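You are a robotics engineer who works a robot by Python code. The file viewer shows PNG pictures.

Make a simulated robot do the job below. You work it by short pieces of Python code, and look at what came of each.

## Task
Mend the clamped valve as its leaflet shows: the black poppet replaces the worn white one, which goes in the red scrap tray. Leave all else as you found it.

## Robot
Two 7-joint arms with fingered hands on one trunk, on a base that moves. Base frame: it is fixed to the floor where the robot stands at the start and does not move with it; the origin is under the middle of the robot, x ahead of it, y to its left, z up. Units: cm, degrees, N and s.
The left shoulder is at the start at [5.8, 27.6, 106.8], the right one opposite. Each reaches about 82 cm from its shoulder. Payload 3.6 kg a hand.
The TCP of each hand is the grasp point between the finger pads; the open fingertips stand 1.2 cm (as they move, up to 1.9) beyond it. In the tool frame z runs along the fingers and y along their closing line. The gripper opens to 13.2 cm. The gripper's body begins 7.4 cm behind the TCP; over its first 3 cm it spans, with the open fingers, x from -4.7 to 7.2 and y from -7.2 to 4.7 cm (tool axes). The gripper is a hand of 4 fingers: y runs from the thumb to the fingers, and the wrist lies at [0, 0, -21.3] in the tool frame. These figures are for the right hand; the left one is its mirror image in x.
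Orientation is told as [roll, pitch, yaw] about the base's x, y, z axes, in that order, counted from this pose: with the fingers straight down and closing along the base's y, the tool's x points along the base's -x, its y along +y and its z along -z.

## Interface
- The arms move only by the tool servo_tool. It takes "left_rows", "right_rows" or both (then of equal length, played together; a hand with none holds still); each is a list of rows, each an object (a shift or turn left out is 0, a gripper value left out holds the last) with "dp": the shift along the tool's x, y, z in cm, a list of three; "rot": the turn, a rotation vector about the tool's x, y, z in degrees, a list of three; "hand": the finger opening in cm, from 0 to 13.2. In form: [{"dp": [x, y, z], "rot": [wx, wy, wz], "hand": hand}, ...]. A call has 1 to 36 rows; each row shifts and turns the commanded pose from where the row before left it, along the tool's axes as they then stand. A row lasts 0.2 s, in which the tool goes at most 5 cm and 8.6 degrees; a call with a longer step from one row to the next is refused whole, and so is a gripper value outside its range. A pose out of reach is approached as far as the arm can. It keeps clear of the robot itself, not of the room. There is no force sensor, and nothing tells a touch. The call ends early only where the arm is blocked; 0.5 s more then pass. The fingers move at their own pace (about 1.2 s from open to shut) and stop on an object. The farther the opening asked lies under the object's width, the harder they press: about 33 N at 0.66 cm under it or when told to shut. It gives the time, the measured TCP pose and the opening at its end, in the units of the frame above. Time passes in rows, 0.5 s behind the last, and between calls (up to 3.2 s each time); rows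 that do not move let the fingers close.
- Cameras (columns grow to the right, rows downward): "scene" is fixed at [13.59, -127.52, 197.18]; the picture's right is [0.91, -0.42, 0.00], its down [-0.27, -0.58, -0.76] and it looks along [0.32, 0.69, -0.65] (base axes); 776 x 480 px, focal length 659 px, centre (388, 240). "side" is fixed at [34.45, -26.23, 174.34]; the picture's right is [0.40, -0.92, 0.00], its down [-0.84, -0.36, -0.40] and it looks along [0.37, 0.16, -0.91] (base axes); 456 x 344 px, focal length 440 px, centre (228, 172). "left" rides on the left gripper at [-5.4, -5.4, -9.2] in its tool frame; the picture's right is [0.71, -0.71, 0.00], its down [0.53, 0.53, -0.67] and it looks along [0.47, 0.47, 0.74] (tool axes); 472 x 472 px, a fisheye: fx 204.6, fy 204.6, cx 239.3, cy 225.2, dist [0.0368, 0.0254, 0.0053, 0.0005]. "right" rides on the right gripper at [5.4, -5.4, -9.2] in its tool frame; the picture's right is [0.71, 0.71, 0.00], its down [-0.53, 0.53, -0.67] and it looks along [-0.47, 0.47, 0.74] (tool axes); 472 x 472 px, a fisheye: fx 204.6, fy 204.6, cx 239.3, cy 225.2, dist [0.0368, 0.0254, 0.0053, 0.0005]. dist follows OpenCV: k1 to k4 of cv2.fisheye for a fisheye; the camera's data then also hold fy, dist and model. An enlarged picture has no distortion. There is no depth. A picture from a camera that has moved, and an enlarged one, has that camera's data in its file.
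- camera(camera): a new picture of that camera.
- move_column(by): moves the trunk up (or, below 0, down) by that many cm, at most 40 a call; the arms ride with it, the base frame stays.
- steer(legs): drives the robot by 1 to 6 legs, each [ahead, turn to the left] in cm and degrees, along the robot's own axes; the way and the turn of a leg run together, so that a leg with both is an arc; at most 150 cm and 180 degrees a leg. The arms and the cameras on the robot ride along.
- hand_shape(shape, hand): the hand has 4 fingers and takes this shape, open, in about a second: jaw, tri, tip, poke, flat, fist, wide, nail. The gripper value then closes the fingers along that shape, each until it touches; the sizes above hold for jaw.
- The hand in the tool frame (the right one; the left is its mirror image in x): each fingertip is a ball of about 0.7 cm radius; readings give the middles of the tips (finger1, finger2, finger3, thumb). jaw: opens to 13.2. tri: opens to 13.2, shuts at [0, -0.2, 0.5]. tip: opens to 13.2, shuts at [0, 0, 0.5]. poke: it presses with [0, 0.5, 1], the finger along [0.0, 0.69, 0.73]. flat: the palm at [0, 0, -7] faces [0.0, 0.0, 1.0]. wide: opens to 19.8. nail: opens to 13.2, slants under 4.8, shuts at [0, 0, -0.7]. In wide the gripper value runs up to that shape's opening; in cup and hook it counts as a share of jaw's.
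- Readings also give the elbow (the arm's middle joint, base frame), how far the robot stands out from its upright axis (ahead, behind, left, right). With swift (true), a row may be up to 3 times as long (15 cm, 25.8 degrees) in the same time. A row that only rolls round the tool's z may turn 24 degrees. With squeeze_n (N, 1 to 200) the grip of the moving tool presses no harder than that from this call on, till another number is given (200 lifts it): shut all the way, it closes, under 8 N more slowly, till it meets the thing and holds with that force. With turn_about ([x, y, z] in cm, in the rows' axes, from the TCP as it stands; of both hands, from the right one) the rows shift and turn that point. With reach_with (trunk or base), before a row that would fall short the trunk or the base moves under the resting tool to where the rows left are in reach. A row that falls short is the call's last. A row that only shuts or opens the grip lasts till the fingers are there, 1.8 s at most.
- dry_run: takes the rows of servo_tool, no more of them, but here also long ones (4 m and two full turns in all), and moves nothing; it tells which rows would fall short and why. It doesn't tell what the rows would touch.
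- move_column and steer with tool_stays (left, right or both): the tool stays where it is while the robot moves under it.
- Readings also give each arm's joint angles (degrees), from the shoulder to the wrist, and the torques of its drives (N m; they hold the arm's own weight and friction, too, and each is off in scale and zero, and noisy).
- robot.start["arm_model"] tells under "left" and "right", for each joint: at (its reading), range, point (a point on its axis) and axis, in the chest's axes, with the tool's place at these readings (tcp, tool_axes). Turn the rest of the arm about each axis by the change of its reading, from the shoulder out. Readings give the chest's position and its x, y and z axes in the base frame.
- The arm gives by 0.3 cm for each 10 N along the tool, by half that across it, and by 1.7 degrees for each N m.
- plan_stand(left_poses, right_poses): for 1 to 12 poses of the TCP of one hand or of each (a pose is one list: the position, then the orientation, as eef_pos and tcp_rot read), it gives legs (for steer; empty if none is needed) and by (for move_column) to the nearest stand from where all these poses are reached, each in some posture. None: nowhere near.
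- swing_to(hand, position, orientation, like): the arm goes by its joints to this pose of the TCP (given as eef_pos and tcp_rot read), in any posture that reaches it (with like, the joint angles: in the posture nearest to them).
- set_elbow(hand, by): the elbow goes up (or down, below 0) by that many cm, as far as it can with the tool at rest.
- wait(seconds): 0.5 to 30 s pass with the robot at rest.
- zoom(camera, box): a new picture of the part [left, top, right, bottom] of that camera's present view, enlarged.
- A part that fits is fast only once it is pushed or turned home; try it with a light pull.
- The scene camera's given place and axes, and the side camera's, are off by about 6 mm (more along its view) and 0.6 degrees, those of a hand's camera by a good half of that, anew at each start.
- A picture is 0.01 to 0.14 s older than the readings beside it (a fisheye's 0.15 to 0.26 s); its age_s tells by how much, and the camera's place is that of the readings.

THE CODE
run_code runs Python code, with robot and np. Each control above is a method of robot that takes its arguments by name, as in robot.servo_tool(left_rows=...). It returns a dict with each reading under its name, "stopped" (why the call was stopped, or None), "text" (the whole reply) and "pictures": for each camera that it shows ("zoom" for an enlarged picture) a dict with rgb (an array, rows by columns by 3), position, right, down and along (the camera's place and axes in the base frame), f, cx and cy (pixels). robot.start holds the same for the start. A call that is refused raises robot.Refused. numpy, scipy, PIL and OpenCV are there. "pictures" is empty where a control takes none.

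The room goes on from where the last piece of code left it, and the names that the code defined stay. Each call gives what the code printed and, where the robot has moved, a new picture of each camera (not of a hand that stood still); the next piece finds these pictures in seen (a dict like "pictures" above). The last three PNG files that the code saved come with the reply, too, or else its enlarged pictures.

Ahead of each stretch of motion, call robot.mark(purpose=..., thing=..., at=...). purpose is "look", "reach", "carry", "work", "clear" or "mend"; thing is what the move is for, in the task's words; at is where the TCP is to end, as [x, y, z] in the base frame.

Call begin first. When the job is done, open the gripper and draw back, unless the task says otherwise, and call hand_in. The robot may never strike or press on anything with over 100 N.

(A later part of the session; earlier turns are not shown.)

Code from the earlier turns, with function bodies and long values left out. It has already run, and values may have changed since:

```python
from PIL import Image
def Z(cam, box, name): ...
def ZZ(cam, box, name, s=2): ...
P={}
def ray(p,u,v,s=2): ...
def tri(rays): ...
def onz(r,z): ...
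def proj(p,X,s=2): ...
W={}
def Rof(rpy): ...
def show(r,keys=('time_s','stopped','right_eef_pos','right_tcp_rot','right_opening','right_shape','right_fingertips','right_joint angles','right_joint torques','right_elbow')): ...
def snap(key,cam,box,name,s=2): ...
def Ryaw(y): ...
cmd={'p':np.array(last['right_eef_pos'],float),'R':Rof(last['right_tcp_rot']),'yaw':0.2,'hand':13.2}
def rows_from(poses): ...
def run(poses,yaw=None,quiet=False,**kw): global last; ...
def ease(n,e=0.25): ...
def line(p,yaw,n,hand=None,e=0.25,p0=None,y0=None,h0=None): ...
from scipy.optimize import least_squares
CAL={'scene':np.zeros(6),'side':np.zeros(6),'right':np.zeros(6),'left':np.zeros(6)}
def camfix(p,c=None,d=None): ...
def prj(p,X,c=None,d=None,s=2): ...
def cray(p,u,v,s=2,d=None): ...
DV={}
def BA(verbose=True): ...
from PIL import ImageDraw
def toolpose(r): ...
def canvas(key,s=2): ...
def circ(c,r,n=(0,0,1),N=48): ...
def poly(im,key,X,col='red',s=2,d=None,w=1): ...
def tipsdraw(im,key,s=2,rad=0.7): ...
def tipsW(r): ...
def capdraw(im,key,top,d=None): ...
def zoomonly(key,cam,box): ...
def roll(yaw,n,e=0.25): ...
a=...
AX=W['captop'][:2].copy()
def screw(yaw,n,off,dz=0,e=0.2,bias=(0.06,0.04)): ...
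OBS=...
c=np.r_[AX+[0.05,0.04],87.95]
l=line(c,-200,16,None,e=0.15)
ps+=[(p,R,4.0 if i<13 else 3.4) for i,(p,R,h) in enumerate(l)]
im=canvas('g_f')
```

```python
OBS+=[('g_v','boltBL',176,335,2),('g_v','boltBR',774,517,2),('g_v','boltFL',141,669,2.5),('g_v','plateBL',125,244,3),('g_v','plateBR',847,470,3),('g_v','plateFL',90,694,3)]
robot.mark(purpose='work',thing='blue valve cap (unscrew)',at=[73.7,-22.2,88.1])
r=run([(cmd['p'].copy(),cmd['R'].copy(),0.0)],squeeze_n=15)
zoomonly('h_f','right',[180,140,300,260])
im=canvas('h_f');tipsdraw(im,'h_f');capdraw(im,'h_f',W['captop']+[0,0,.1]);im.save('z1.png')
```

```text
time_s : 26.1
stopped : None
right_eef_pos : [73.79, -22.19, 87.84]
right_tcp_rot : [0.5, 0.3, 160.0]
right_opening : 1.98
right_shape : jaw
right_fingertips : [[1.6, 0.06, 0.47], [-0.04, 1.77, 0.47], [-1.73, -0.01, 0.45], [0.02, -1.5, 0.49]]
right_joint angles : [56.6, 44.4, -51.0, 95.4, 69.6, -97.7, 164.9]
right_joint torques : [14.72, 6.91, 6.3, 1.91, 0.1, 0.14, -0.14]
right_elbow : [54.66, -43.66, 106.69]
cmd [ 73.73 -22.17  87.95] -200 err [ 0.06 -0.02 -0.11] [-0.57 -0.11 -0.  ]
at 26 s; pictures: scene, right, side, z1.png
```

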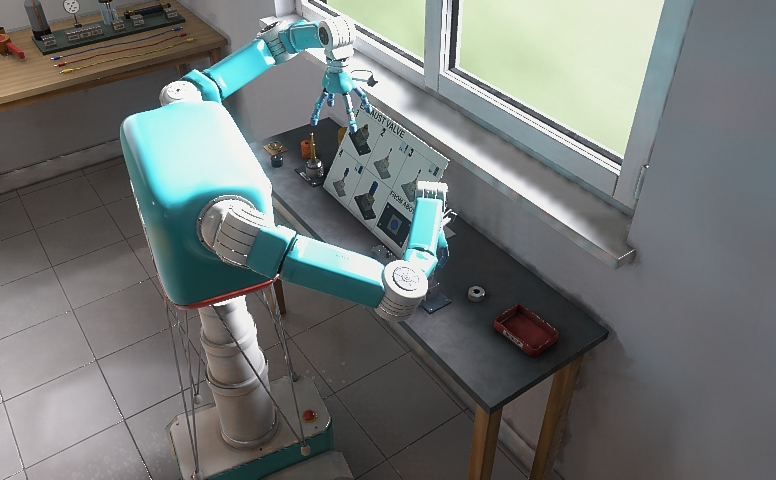

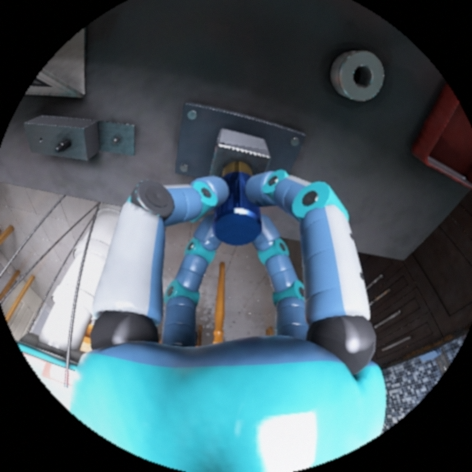

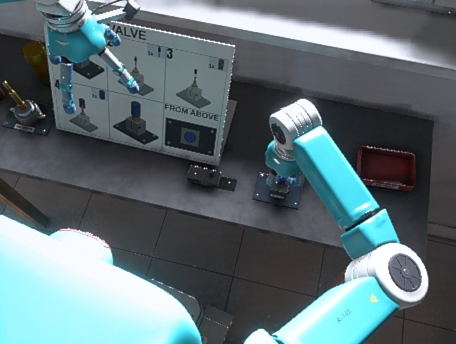

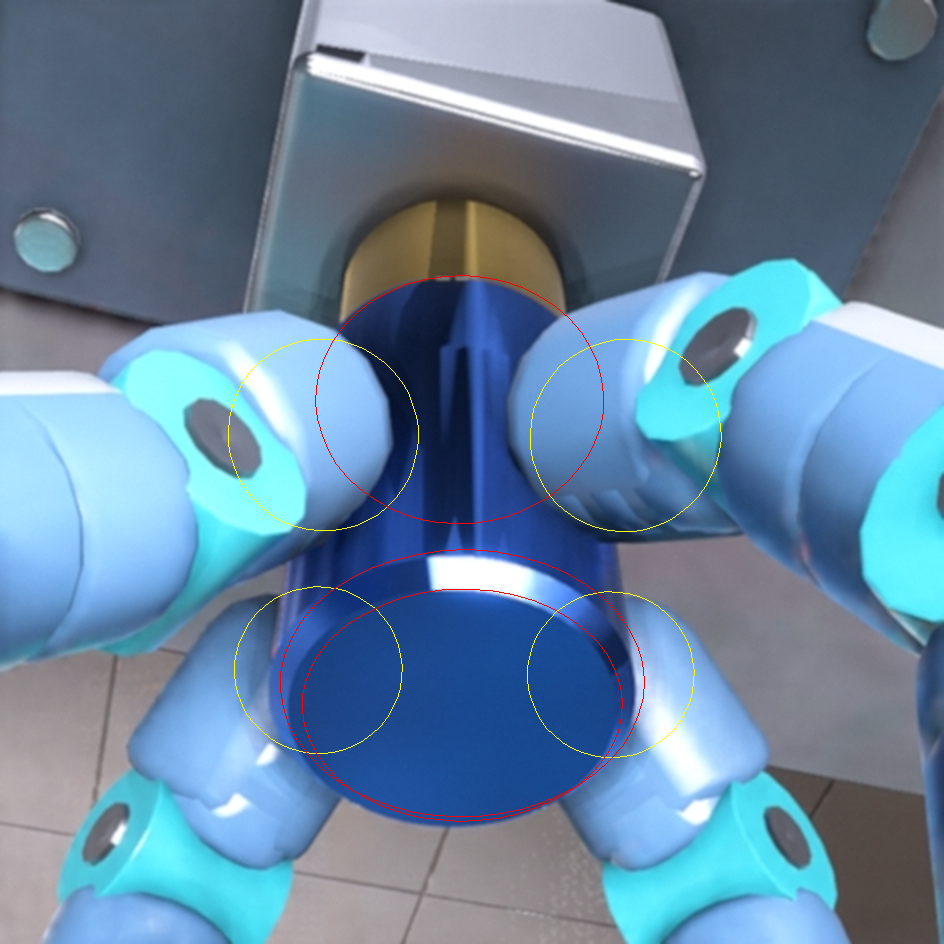

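```python
def gripoff(r):
    t=np.array(r['right_fingertips']);return ((t[0,0]+t[2,0])/2,(t[1,1]+t[3,1])/2)
r=run(screw(134,18,(-0.07,0.14),dz=0.35,e=0.12),yaw=134,swift=True)
def capview(key,dz):
    zoomonly(key,'right',[180,140,300,260])
    im=canvas(key);capdraw(im,key,W['captop']+[0,0,dz]);poly(im,key,circ(W['captop']-[0,0,5.9],1.1),'lime');im.save('z1.png')
capview('i_f',0.2)
```

```text
time_s : 30.2
stopped : None
right_eef_pos : [73.85, -22.08, 88.0]
right_tcp_rot : [0.5, 0.1, 134.2]
right_opening : 1.96
right_shape : jaw
right_fingertips : [[1.6, 0.06, 0.47], [0.01, 1.79, 0.59], [-1.62, -0.03, 0.5], [0.02, -1.5, 0.49]]
right_joint angles : [71.4, 51.5, -73.5, 95.6, 83.1, -82.1, -165.8]
right_joint torques : [16.75, 7.0, 8.47, 0.59, 0.14, 0.88, -0.26]
right_elbow : [56.14, -44.97, 114.22]
cmd [ 73.88 -22.12  88.3 ] 134 err [-0.03  0.04 -0.3 ] [-0.42  0.29  0.2 ]
at 30 s; pictures: scene, right, side, z1.png
```

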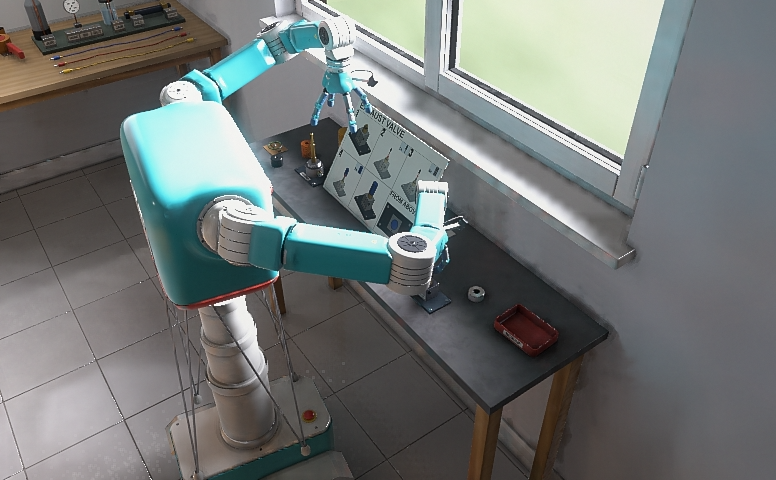

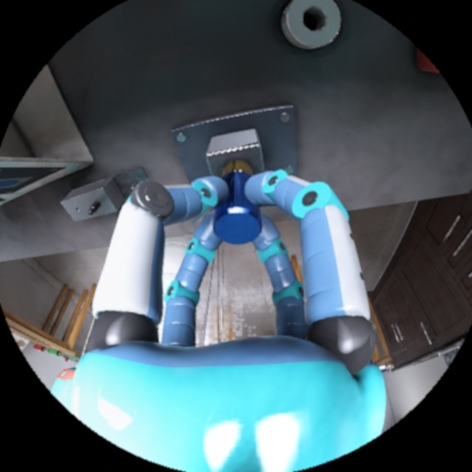

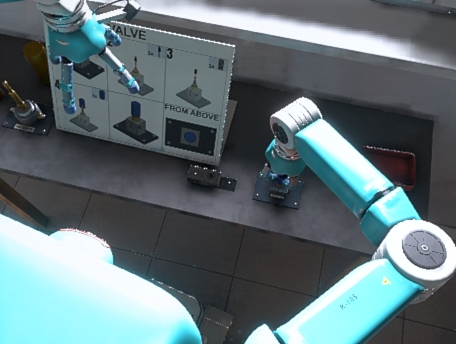

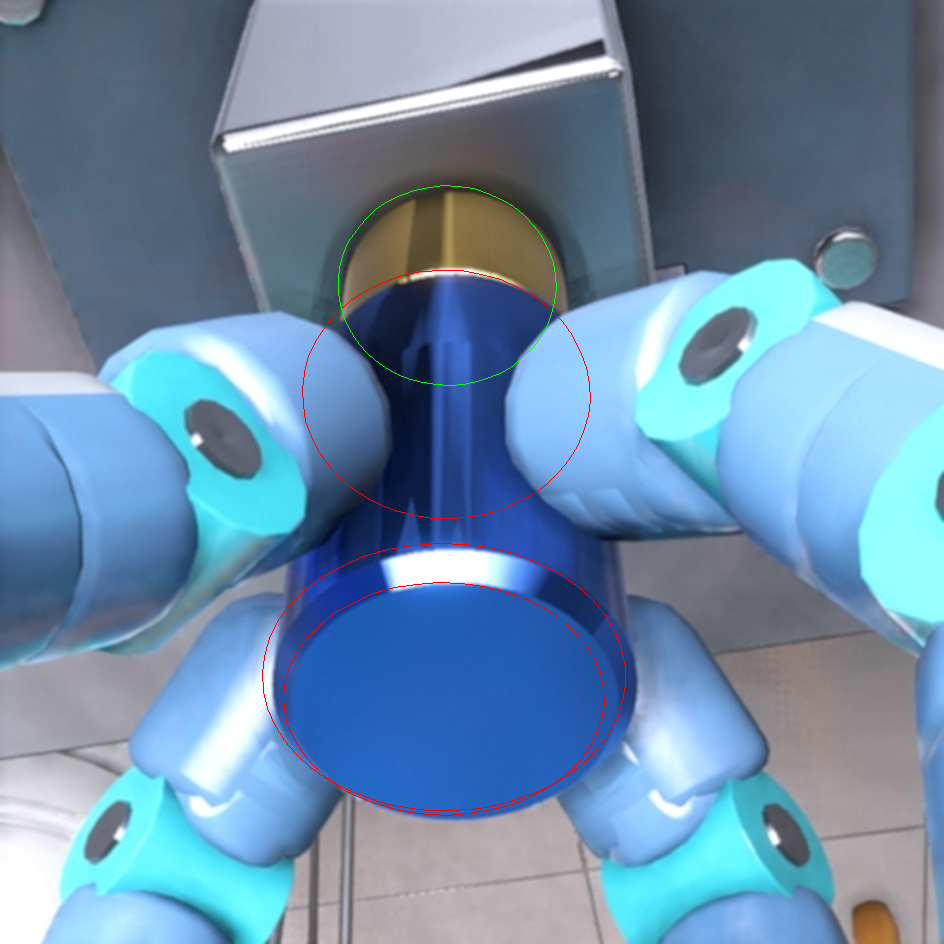

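```python
def regrip(z,yaw,sq=15,n=16):
    c=np.r_[AX+[0.03,0.02],z]
    ps=[(cmd['p'].copy(),cmd['R'].copy(),3.8)]
    l=line(c,yaw,n,None,e=0.15)
    ps+=[(p,R,3.8 if i<n-3 else 3.3) for i,(p,R,h) in enumerate(l)]
    run(ps,yaw=yaw,swift=True,quiet=True)
    r=run([(cmd['p'].copy(),cmd['R'].copy(),0.0)],squeeze_n=sq,quiet=True)
    print('grip',r['right_eef_pos'],r['right_opening'],r['right_fingertips'],r['right_joint angles'][-1],r['right_joint torques'])
    return r
robot.mark(purpose='work',thing='blue valve cap (unscrew)',at=[73.7,-22.2,88.3])
r=regrip(88.05,-201)
r=run(screw(135,18,gripoff(r),dz=0.4,e=0.12,bias=(0.03,0.0)),yaw=135,swift=True)
capview('j_f',0.3)
```

```text
grip [73.74, -22.14, 88.16] 2.02 [[1.64, 0.04, 0.46], [-0.01, 1.78, 0.48], [-1.62, -0.03, 0.58], [0.12, -1.44, 0.47]] 165.7 [13.23, 6.55, 5.72, 1.12, -0.08, 0.17, -0.2]
time_s : 40.3
stopped : None
right_eef_pos : [73.57, -22.09, 88.21]
right_tcp_rot : [0.1, 0.0, 135.2]
right_opening : 1.98
right_shape : jaw
right_fingertips : [[1.64, 0.04, 0.46], [-0.01, 1.78, 0.48], [-1.62, -0.03, 0.58], [0.12, -1.44, 0.47]]
right_joint angles : [70.4, 51.4, -72.0, 95.8, 82.4, -82.7, -166.7]
right_joint torques : [16.4, 6.74, 7.87, 0.2, -0.06, 0.46, -0.19]
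right_elbow : [55.94, -44.66, 113.85]
cmd [ 73.82 -22.08  88.45] 135 err [-0.25 -0.01 -0.24] [-0.07  0.07  0.2 ]
at 40 s; pictures: scene, side, z1.png
```

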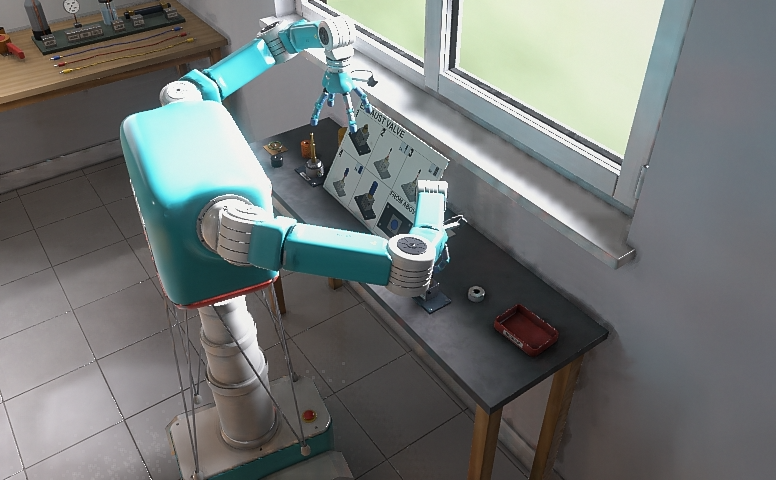

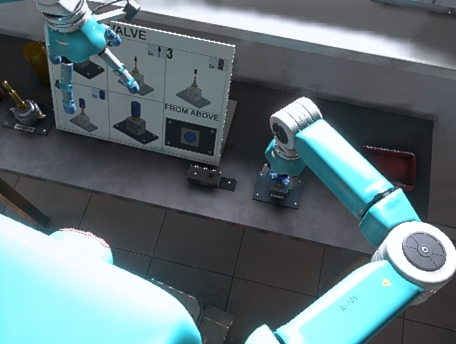

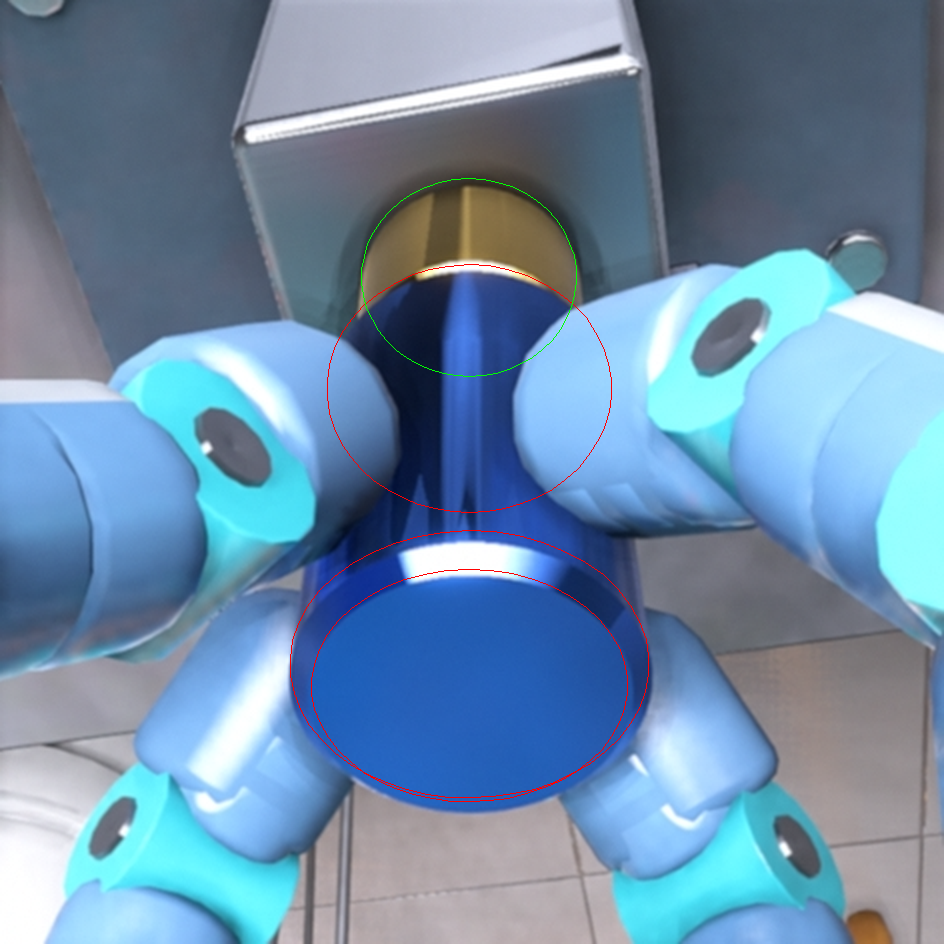

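```python
r=run(line(cmd['p']+[-0.05,0,0.3],cmd['yaw'],2,None,e=0))
capview('k_f',0.3)
```

```text
time_s : 41.2
stopped : None
right_eef_pos : [73.68, -22.05, 88.31]
right_tcp_rot : [0.0, -0.1, 134.9]
right_opening : 1.97
right_shape : jaw
right_fingertips : [[1.64, 0.04, 0.46], [-0.01, 1.78, 0.48], [-1.62, -0.03, 0.58], [0.12, -1.44, 0.47]]
right_joint angles : [71.7, 51.8, -73.5, 96.0, 83.4, -81.7, -166.3]
right_joint torques : [18.58, 8.16, 9.51, 0.55, -0.2, 0.34, -0.2]
right_elbow : [56.32, -44.69, 114.21]
cmd [ 73.77 -22.08  88.75] 135 err [-0.09  0.03 -0.44] [ 0.07  0.07 -0.1 ]
at 41 s; pictures: scene, side, z1.png
```

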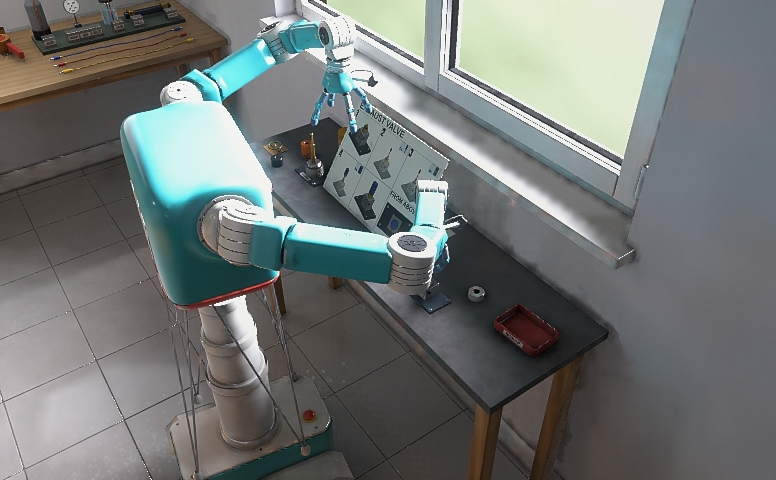

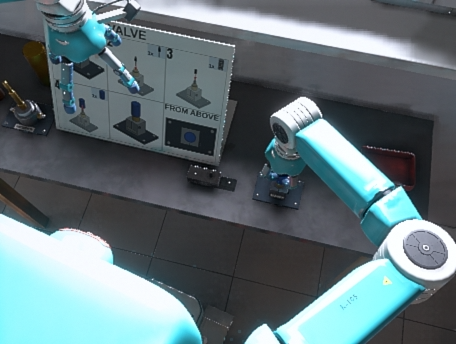

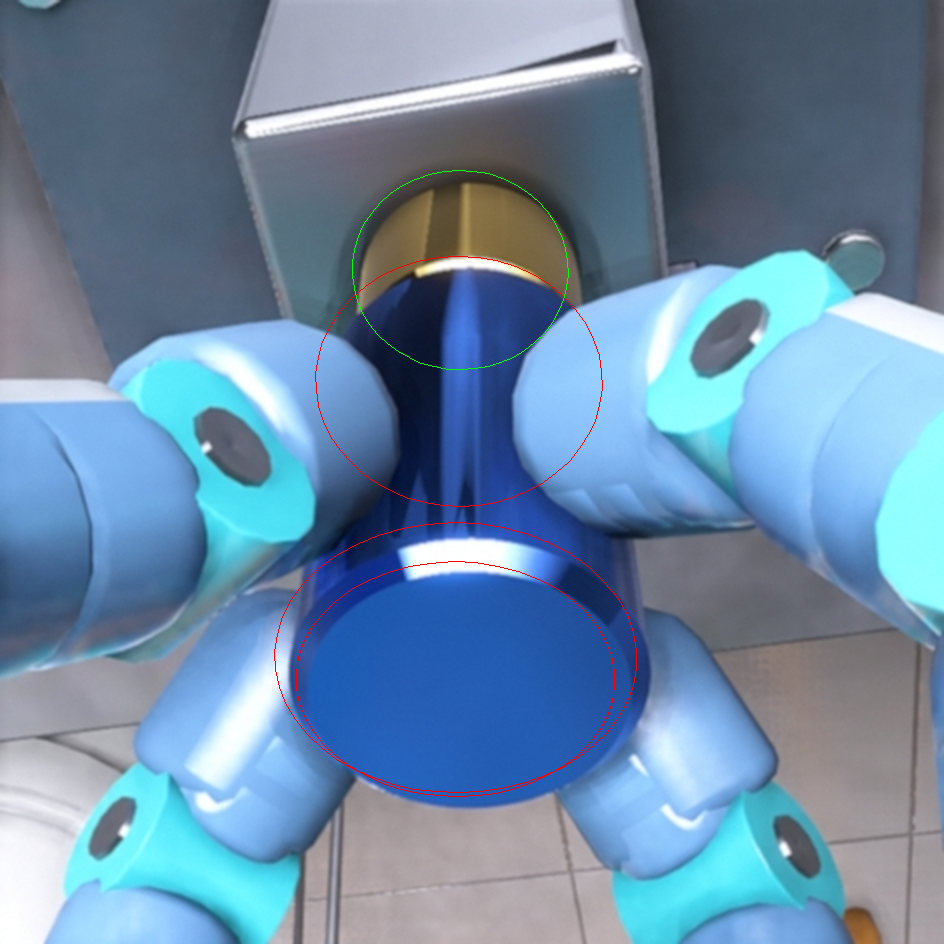

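```python
robot.mark(purpose='work',thing='blue valve cap (unscrew)',at=[73.7,-22.2,88.7])
r=regrip(88.15,-201)
r=run(screw(135,18,gripoff(r),dz=0.6,e=0.12,bias=(0.03,0.0)),yaw=135,swift=True)
capview('l_f',0.4)
```

```text
grip [73.56, -22.1, 88.21] 2.07 [[1.68, -0.01, 0.44], [-0.01, 1.83, 0.45], [-1.69, 0.05, 0.51], [0.06, -1.47, 0.5]] 166.2 [13.89, 6.48, 5.91, 1.01, -0.03, 0.26, -0.18]
time_s : 51.6
stopped : None
right_eef_pos : [73.65, -22.17, 88.35]
right_tcp_rot : [-0.1, 0.0, 134.9]
right_opening : 1.99
right_shape : jaw
right_fingertips : [[1.68, -0.01, 0.44], [-0.01, 1.83, 0.45], [-1.69, 0.05, 0.51], [0.06, -1.47, 0.5]]
right_joint angles : [71.1, 51.8, -72.9, 96.2, 82.9, -82.0, -166.5]
right_joint torques : [19.77, 8.19, 10.72, -0.37, -0.35, 0.18, -0.25]
right_elbow : [56.0, -44.98, 114.33]
cmd [ 73.84 -22.09  88.75] 135 err [-0.19 -0.08 -0.4 ] [ 0.07 -0.07 -0.1 ]
at 52 s; pictures: scene, side, z1.png
```

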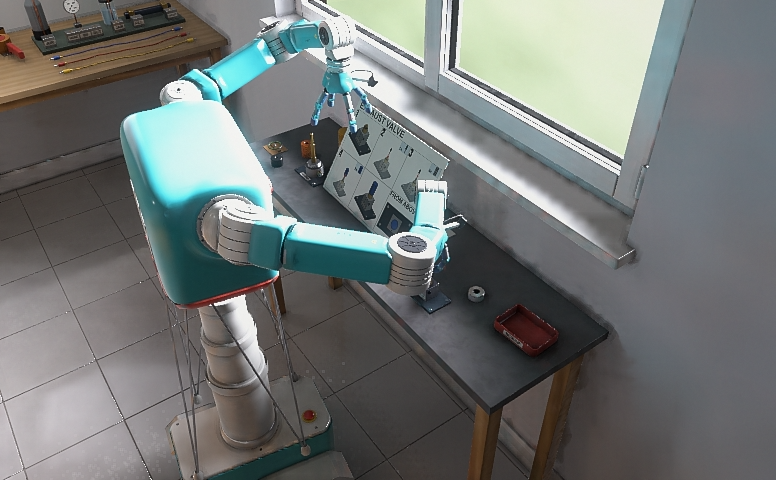

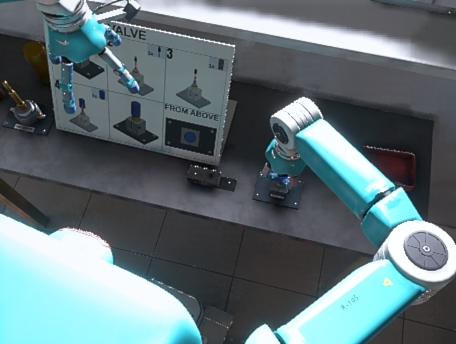

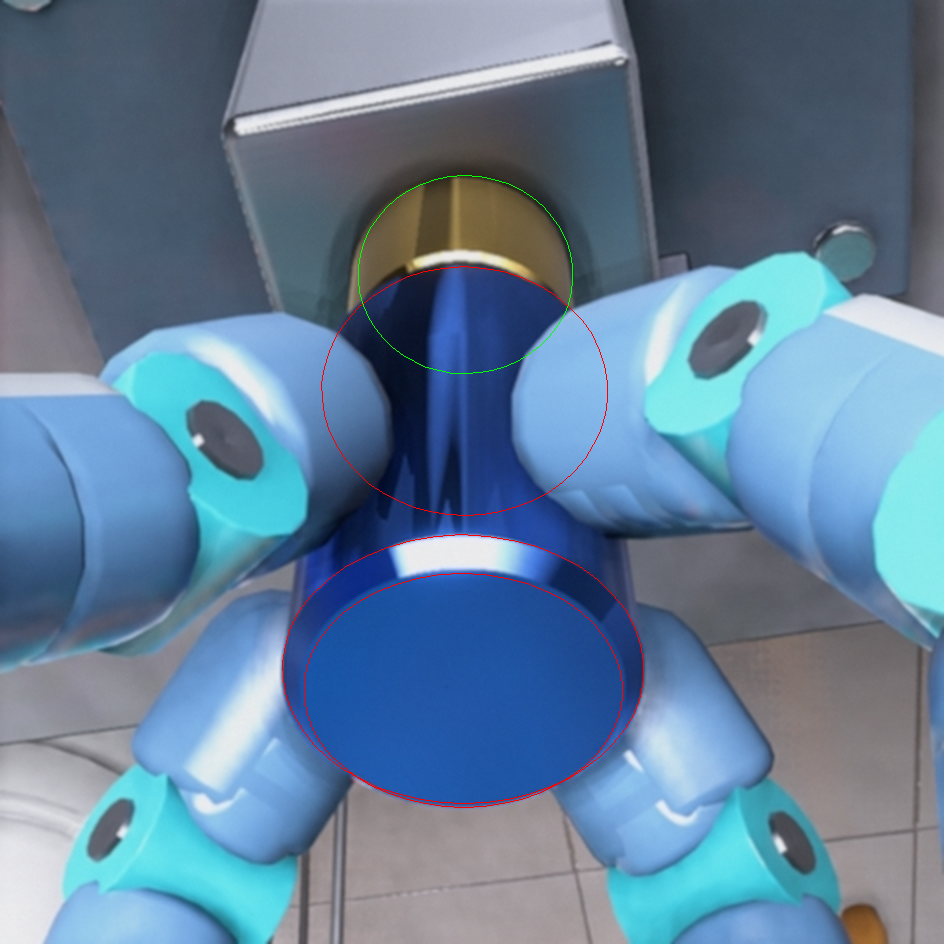

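```python
robot.mark(purpose='work',thing='blue valve cap (unscrew)',at=[73.7,-22.2,88.8])
r=regrip(88.25,-201)
r=run(screw(135,18,gripoff(r),dz=0.55,e=0.12,bias=(0.02,0.0)),yaw=135,swift=True)
capview('m_f',0.5)
```

```text
grip [73.6, -22.02, 88.09] 2.03 [[1.69, 0.04, 0.47], [-0.03, 1.8, 0.46], [-1.61, -0.04, 0.53], [-0.06, -1.47, 0.49]] 166.2 [13.96, 7.14, 5.56, 1.25, -0.02, 0.08, -0.15]
time_s : 62.0
stopped : None
right_eef_pos : [73.71, -22.08, 88.69]
right_tcp_rot : [0.2, 0.1, 135.0]
right_opening : 1.98
right_shape : jaw
right_fingertips : [[1.69, 0.04, 0.47], [-0.03, 1.8, 0.46], [-1.61, -0.04, 0.53], [-0.06, -1.47, 0.49]]
right_joint angles : [71.5, 51.5, -73.1, 95.8, 83.2, -82.4, -166.3]
right_joint torques : [13.05, 7.15, 5.61, -0.01, -0.09, 0.06, -0.14]
right_elbow : [56.14, -44.44, 114.34]
cmd [ 73.78 -22.07  88.8 ] 135 err [-0.07 -0.01 -0.11] [-0.21  0.07 -0.  ]
at 62 s; pictures: scene, right, side, z1.png
```

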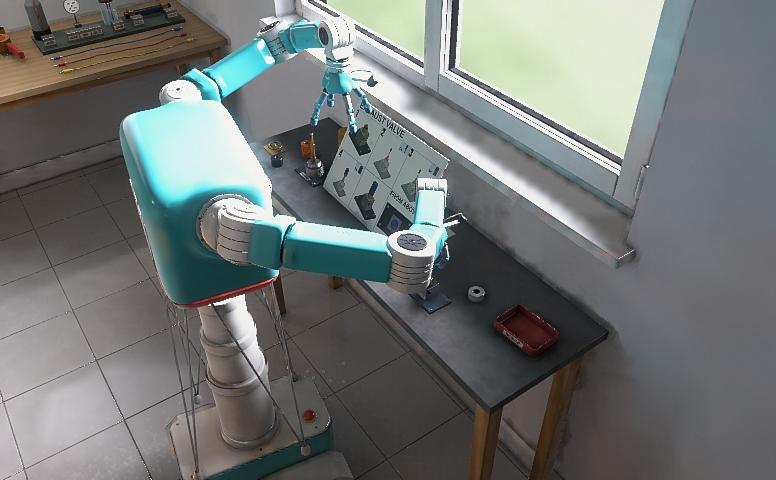

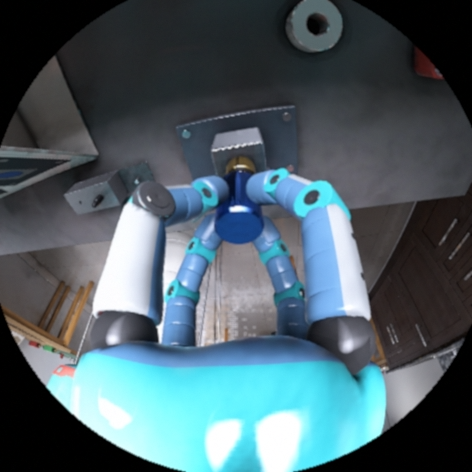

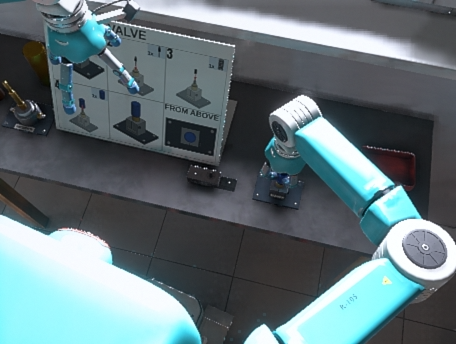

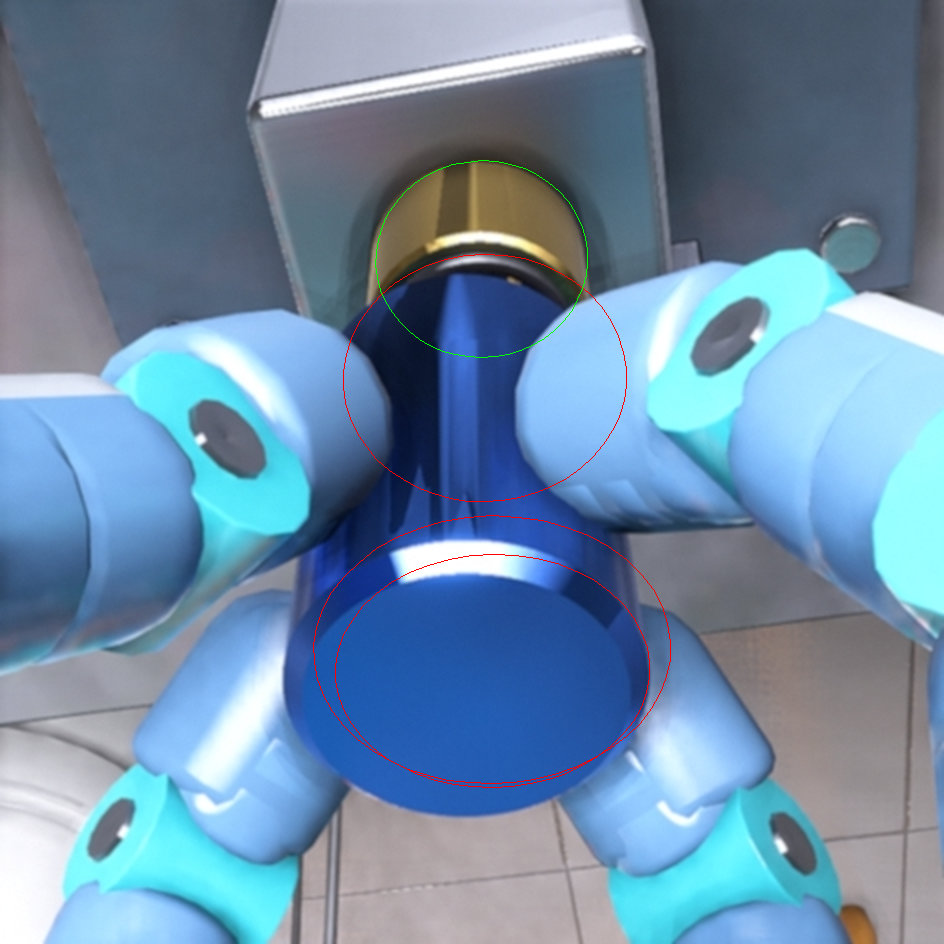

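```python
robot.mark(purpose='carry',thing='blue valve cap',at=[73.5,-33.5,81.0])
p0=cmd['p'].copy()
ps=[(p0+[0,-0.08,0.25],cmd['R'],None),(p0+[0,-0.13,0.8],cmd['R'],None)]+line(p0+[0,-0.13,5.2],135,5,None,p0=p0+[0,-0.13,0.8])
r=run(ps)
zoomonly('n_f','right',[195,115,285,205]);canvas('n_f').save('z1.png')
zoomonly('n_sd','side',[247,152,323,209]);canvas('n_sd').save('z2.png')
zoomonly('n_sc','scene',[400,254,458,318]);canvas('n_sc').save('z3.png')
```

```text
time_s : 64.6
stopped : None
right_eef_pos : [73.78, -22.18, 93.88]
right_tcp_rot : [0.2, 0.1, 134.9]
right_opening : 1.99
right_shape : jaw
right_fingertips : [[1.69, 0.04, 0.47], [-0.03, 1.8, 0.46], [-1.61, -0.04, 0.53], [-0.06, -1.47, 0.49]]
right_joint angles : [75.4, 54.0, -70.1, 97.7, 87.6, -87.2, -166.1]
right_joint torques : [13.06, 7.17, 5.82, -0.44, -0.07, 0.12, -0.22]
right_elbow : [56.13, -45.05, 117.24]
cmd [ 73.78 -22.2   94.  ] 135 err [-0.    0.02 -0.12] [-0.21  0.07 -0.1 ]
at 65 s; pictures: scene, right, side, z1.png, z2.png, z3.png
```

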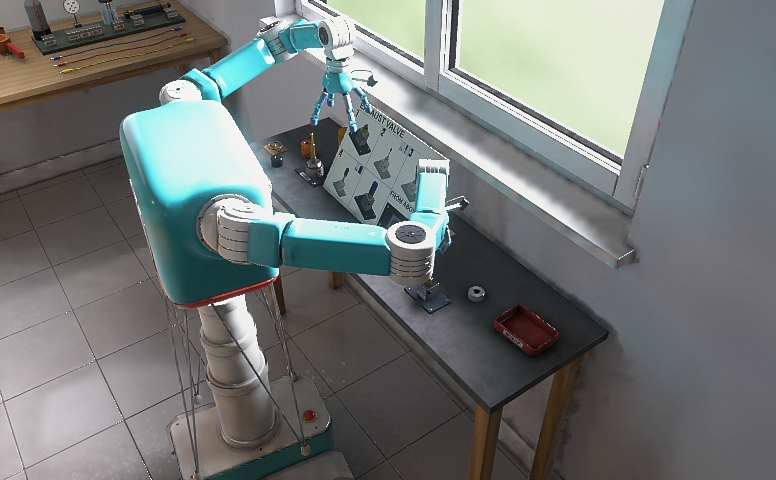

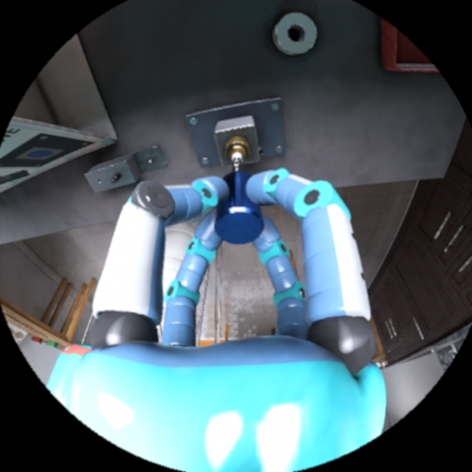

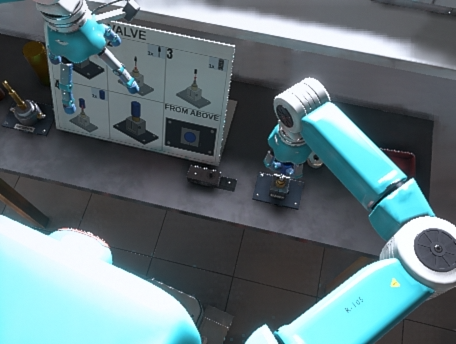

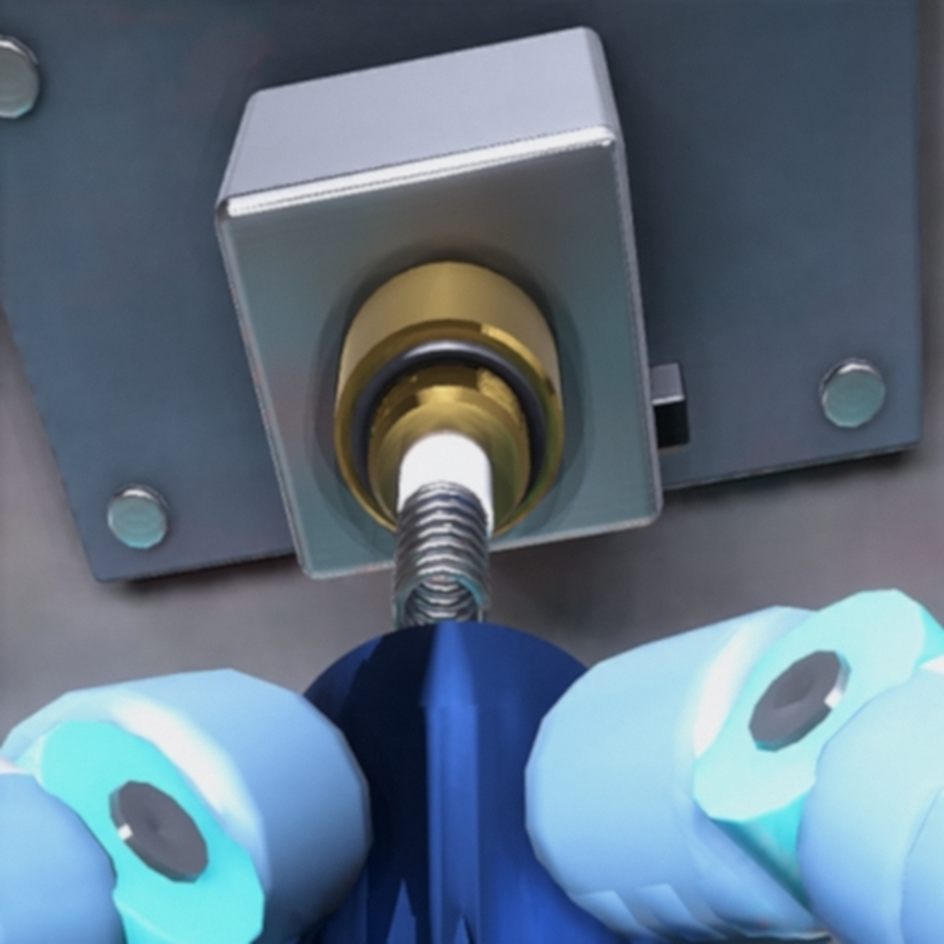

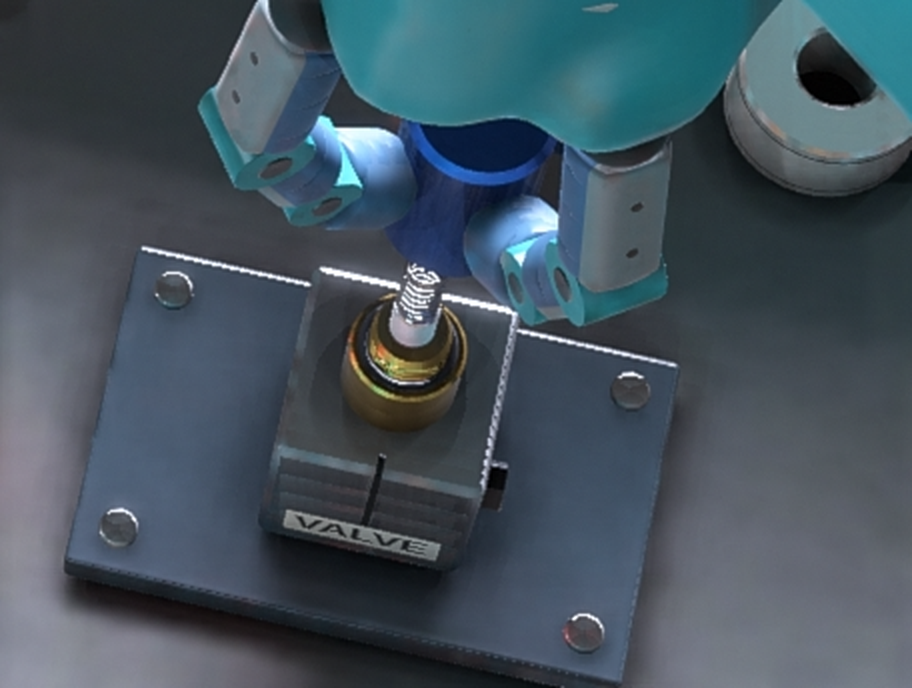

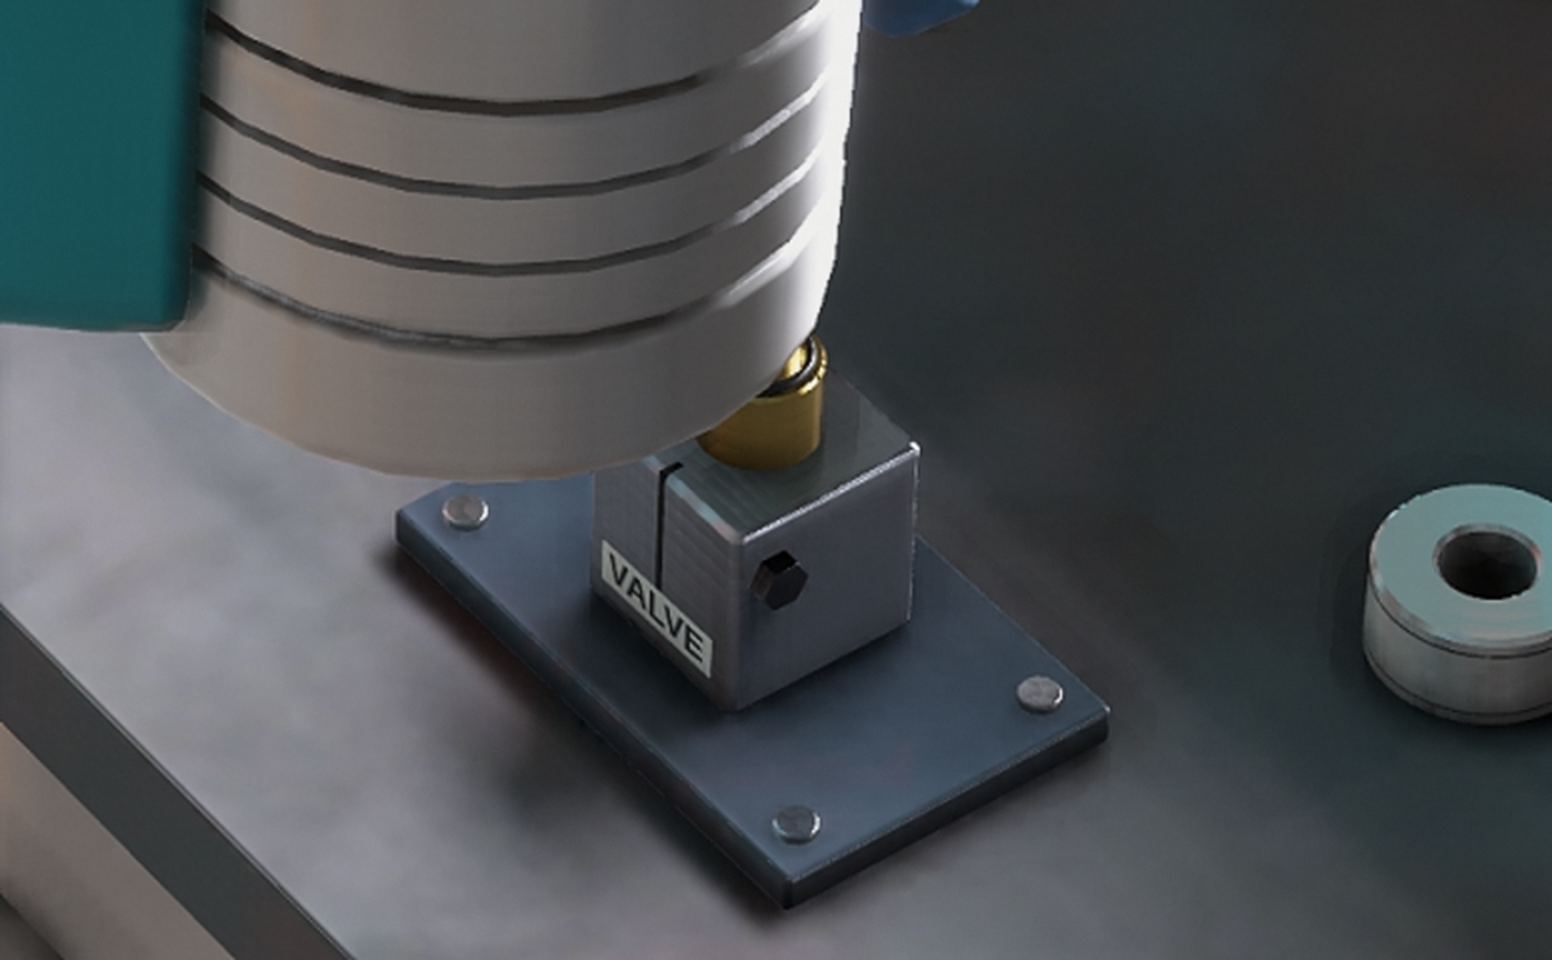

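```python
zoomonly('n_v','right',[180,90,295,185]);canvas('n_v').save('z1.png')
zoomonly('n_h','right',[80,128,175,210]);canvas('n_h').save('z2.png')
def pred(k):
    print(k,{n:prj(P[k],W[n]).round(0).tolist() for n in W if np.all((prj(P[k],W[n])>0)&(prj(P[k],W[n])<944)) and not n.startswith('block') and n!='leafcorner'})
pred('n_v');pred('n_h')
```

```text
n_v {'captop': [466.0, 799.0], 'boltFR': [776.0, 607.0], 'boltBR': [762.0, 242.0], 'plateBR': [817.0, 154.0], 'plateFR': [826.0, 641.0], 'boltBL': [133.0, 368.0], 'boltFL': [234.0, 701.0], 'plateBL': [62.0, 311.0], 'plateFL': [204.0, 748.0]}
n_h {'hole': [285.0, 592.0], 'poptop': [416.0, 603.0], 'pegtop': [729.0, 481.0], 'hBL': [116.0, 524.0], 'hFL': [250.0, 683.0], 'hBR': [517.0, 453.0], 'hFR': [621.0, 623.0], 'hpBR': [792.0, 358.0], 'hpFR': [871.0, 530.0]}
at 65 s; pictures: z1.png, z2.png
```

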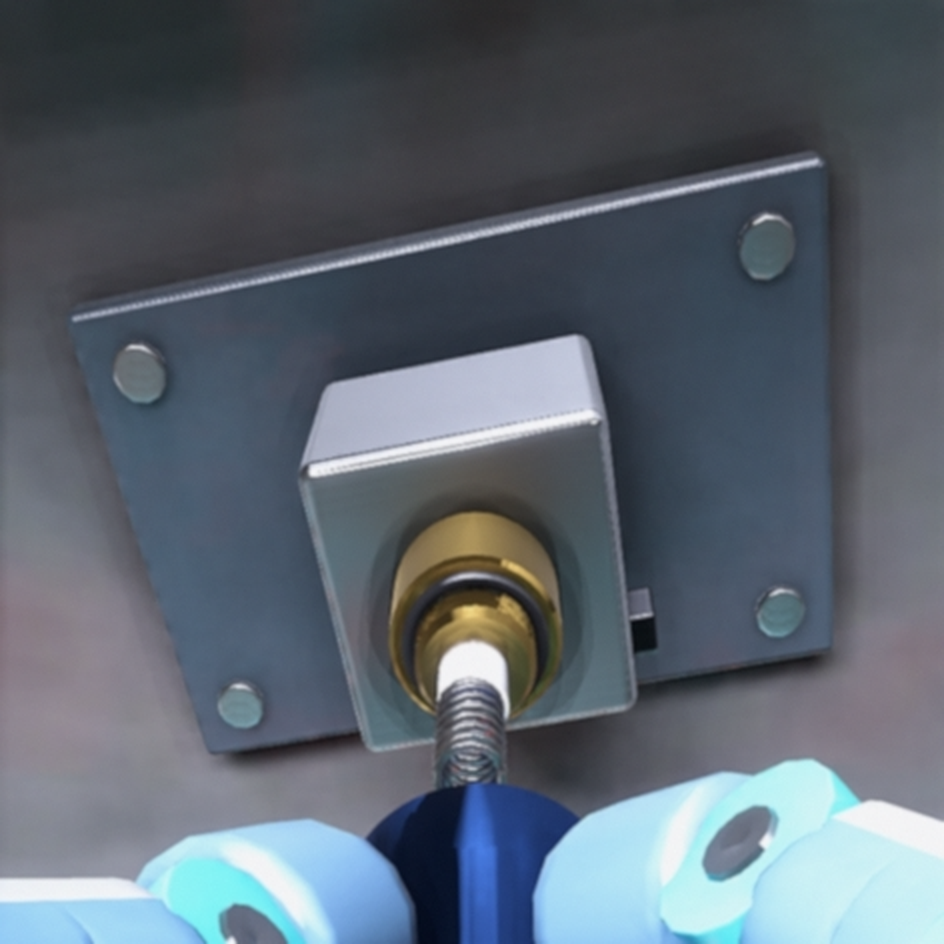

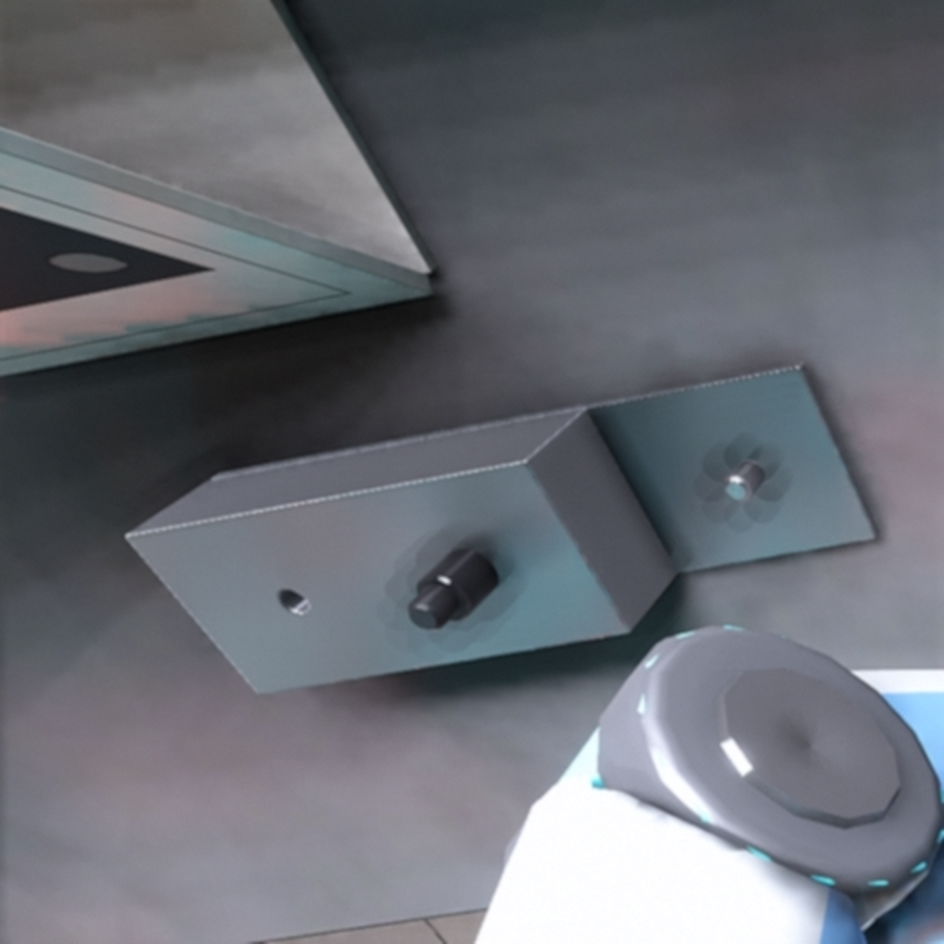

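```python
OBS+=[('n_v','boltFR',780,613,2),('n_v','boltBR',767,248,2),('n_v','boltBL',140,374,2),('n_v','boltFL',240,706,2),('n_v','plateBR',824,161,3),('n_v','plateBL',71,319,3),('n_v','plateFL',210,753,3),('n_v','plateFR',832,648,3),
('n_h','hole',294,602,2),('n_h','poptop',424,614,2),('n_h','pegtop',736,490,2),('n_h','hBL',124,536,2.5),('n_h','hFL',257,693,2.5),('n_h','hBR',526,462,2.5),('n_h','hFR',628,633,2.5),('n_h','hpBR',802,366,2.5),('n_h','hpFR',876,539,2.5)]
OBS=[o for o in OBS if not (o[0]=='a_h' and o[1]=='poptop')]
import inspect
src_views=np.array([.07,.07,.07,.12,.12,.12])
def BA(verbose=True):
    names=sorted({o[1] for o in OBS}); cams=['scene','side','right']
    views=sorted({o[0].split('_')[0] for o in OBS if P[o[0]]['cam']=='right'})
    for n in names:
        if n not in W: W[n]=tri([cray(P[o[0]],o[2],o[3]) for o in OBS if o[1]==n])[0]
    x0=np.concatenate([CAL[c] for c in cams]+[DV.get(v,np.zeros(6)) for v in views]+[W[n] for n in names])
    def un(x):
        C={c:x[6*i:6*i+6] for i,c in enumerate(cams)};k=18
        D={v:x[k+6*i:k+6*i+6] for i,v in enumerate(views)};k+=6*len(views)
        return C,D,{n:x[k+3*i:k+3*i+3] for i,n in enumerate(names)}
    def f(x):
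        C,D,X=un(x);res=[];cache={}
        for a,n,u,v,s in OBS:
            p=P[a]
            if a not in cache: cache[a]=camfix(p,C[p['cam']],D.get(a.split('_')[0]) if p['cam']=='right' else None)
            o,A=cache[a];w=(X[n]-o)@A
            res+=[((p['cx']+p['f']*w[0]/w[2]+0.5)*2-0.5-u)/s,((p['cy']+p['f']*w[1]/w[2]+0.5)*2-0.5-v)/s]
        for c in cams:
            k=0.5 if c=='right' else 1
            res+=list(C[c]/(k*np.array([.5,.5,.9,.5,.5,.5])))
        for v in views: res+=list(D[v]/src_views)
        return np.array(res)
    s=least_squares(f,x0,loss='soft_l1',f_scale=2); C,D,X=un(s.x);CAL.update(C);W.update(X);DV.update(D)
    cov=np.linalg.inv(s.jac.T@s.jac);sd=un(np.sqrt(np.diag(cov)))
    rr=f(s.x)[:2*len(OBS)].reshape(-1,2)
    print('rms',np.sqrt((rr**2).mean()))
    if verbose:
        for c in cams: print(c,C[c],sd[0][c])
        for v in views: print(v,D[v])
        for n in names: print(n,X[n],sd[2][n])
    for o,e in zip(OBS,rr):
        if np.abs(e).max()>2: print('big',o,e)
BA()
AX=W['captop'][:2].copy(); print('bolt centre',np.mean([W['bolt'+k] for k in ['FL','FR','BL','BR']],0))
def dv(key): return DV.get(key.split('_')[0]) if P[key]['cam']=='right' else None
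def crop(key,X,half,s=6):
    # returns enlarged crop and a drawing function
    u,v=prj(P[key],X,d=dv(key),s=1);u0,v0=int(u-half),int(v-half)
    im=Image.fromarray(P[key]['rgb']).crop((u0,v0,u0+2*half,v0+2*half)).resize((2*half*s,2*half*s),Image.BICUBIC)
    def dr(Y,col='red'):
        q=(prj(P[key],Y,d=dv(key),s=1)-[u0,v0]+0.5)*s-0.5
        ImageDraw.Draw(im).line([tuple(a) for a in q],fill=col,width=1)
    return im,dr
def valvemodel(dr,L):
    for z,rr,c in L: dr(circ(np.r_[AX,z],rr),c)
L=[(83.1,1.1,'lime'),(84.9,1.1,'lime'),(85.9,0.62,'cyan'),(85.9,0.4,'red'),(87.0,0.4,'red'),(88.9,0.38,'yellow')]
im,dr=crop('n_f',np.r_[AX,86],115,4);valvemodel(dr,L);im.save('z1.png')
im,dr=crop('n_sd',np.r_[AX,86],55,8);valvemodel(dr,L);im.save('z2.png')
```

```text
rms 0.4203572493057993
scene [ 0.01  0.01  0.44  0.55 -0.07  0.52] [0.38 0.4  0.61 0.14 0.13 0.17]
side [-0.19 -0.26 -0.96 -0.07  0.18 -0.01] [0.31 0.33 0.43 0.19 0.17 0.16]
right [ 0.13  0.1   0.74 -0.15  0.06 -0.19] [0.04 0.21 0.25 0.11 0.12 0.13]
a [-0.08 -0.03  0.06  0.02  0.05 -0.07]
b [ 0.07 -0.04 -0.04 -0.14  0.   -0.03]
c [ 0.01  0.03 -0.    0.05 -0.04  0.46]
d [ 0.04 -0.03  0.05 -0.03 -0.06 -0.02]
e [-0.02  0.01 -0.01  0.02  0.02 -0.03]
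f [-0.06  0.05 -0.08  0.02  0.02 -0.18]
g [-0.06 -0.04 -0.01  0.01  0.07  0.23]
n [ 0.07  0.03 -0.   -0.01 -0.1  -0.05]
r [ 0.02  0.    0.02  0.05 -0.05  0.  ]
boltBL [ 75.46 -17.29  79.12] [0.04 0.04 0.35]
boltBR [ 77.02 -26.33  79.12] [0.04 0.04 0.35]
boltFL [ 70.34 -18.15  79.08] [0.04 0.04 0.35]
boltFR [ 71.92 -27.22  79.11] [0.04 0.04 0.34]
captop [ 73.69 -22.24  88.97] [0.03 0.03 0.33]
hBL [70.62 -1.01 80.7 ] [0.07 0.1  0.35]
hBR [71.87 -8.34 80.72] [0.05 0.07 0.35]
hFL [67.53 -1.54 80.7 ] [0.07 0.1  0.35]
hFR [68.79 -8.88 80.74] [0.05 0.07 0.35]
hole [69.37 -3.2  80.7 ] [0.07 0.09 0.35]
hpBR [ 72.57 -12.29  78.38] [0.05 0.06 0.35]
hpFR [ 69.45 -12.85  78.41] [0.05 0.05 0.35]
pegtop [ 70.72 -10.88  79.17] [0.05 0.06 0.35]
plateBL [ 76.13 -16.34  78.88] [0.04 0.04 0.35]
plateBR [ 77.99 -27.01  78.89] [0.04 0.04 0.35]
plateFL [ 69.38 -17.47  78.86] [0.04 0.04 0.35]
plateFR [ 71.27 -28.18  78.94] [0.04 0.04 0.34]
poptop [70.01 -6.64 82.33] [0.06 0.08 0.34]
ring [ 84.8  -27.78  80.17] [0.07 0.06 0.35]
bolt centre [ 73.68 -22.25  79.11]
at 65 s; pictures: z1.png, z2.png
```

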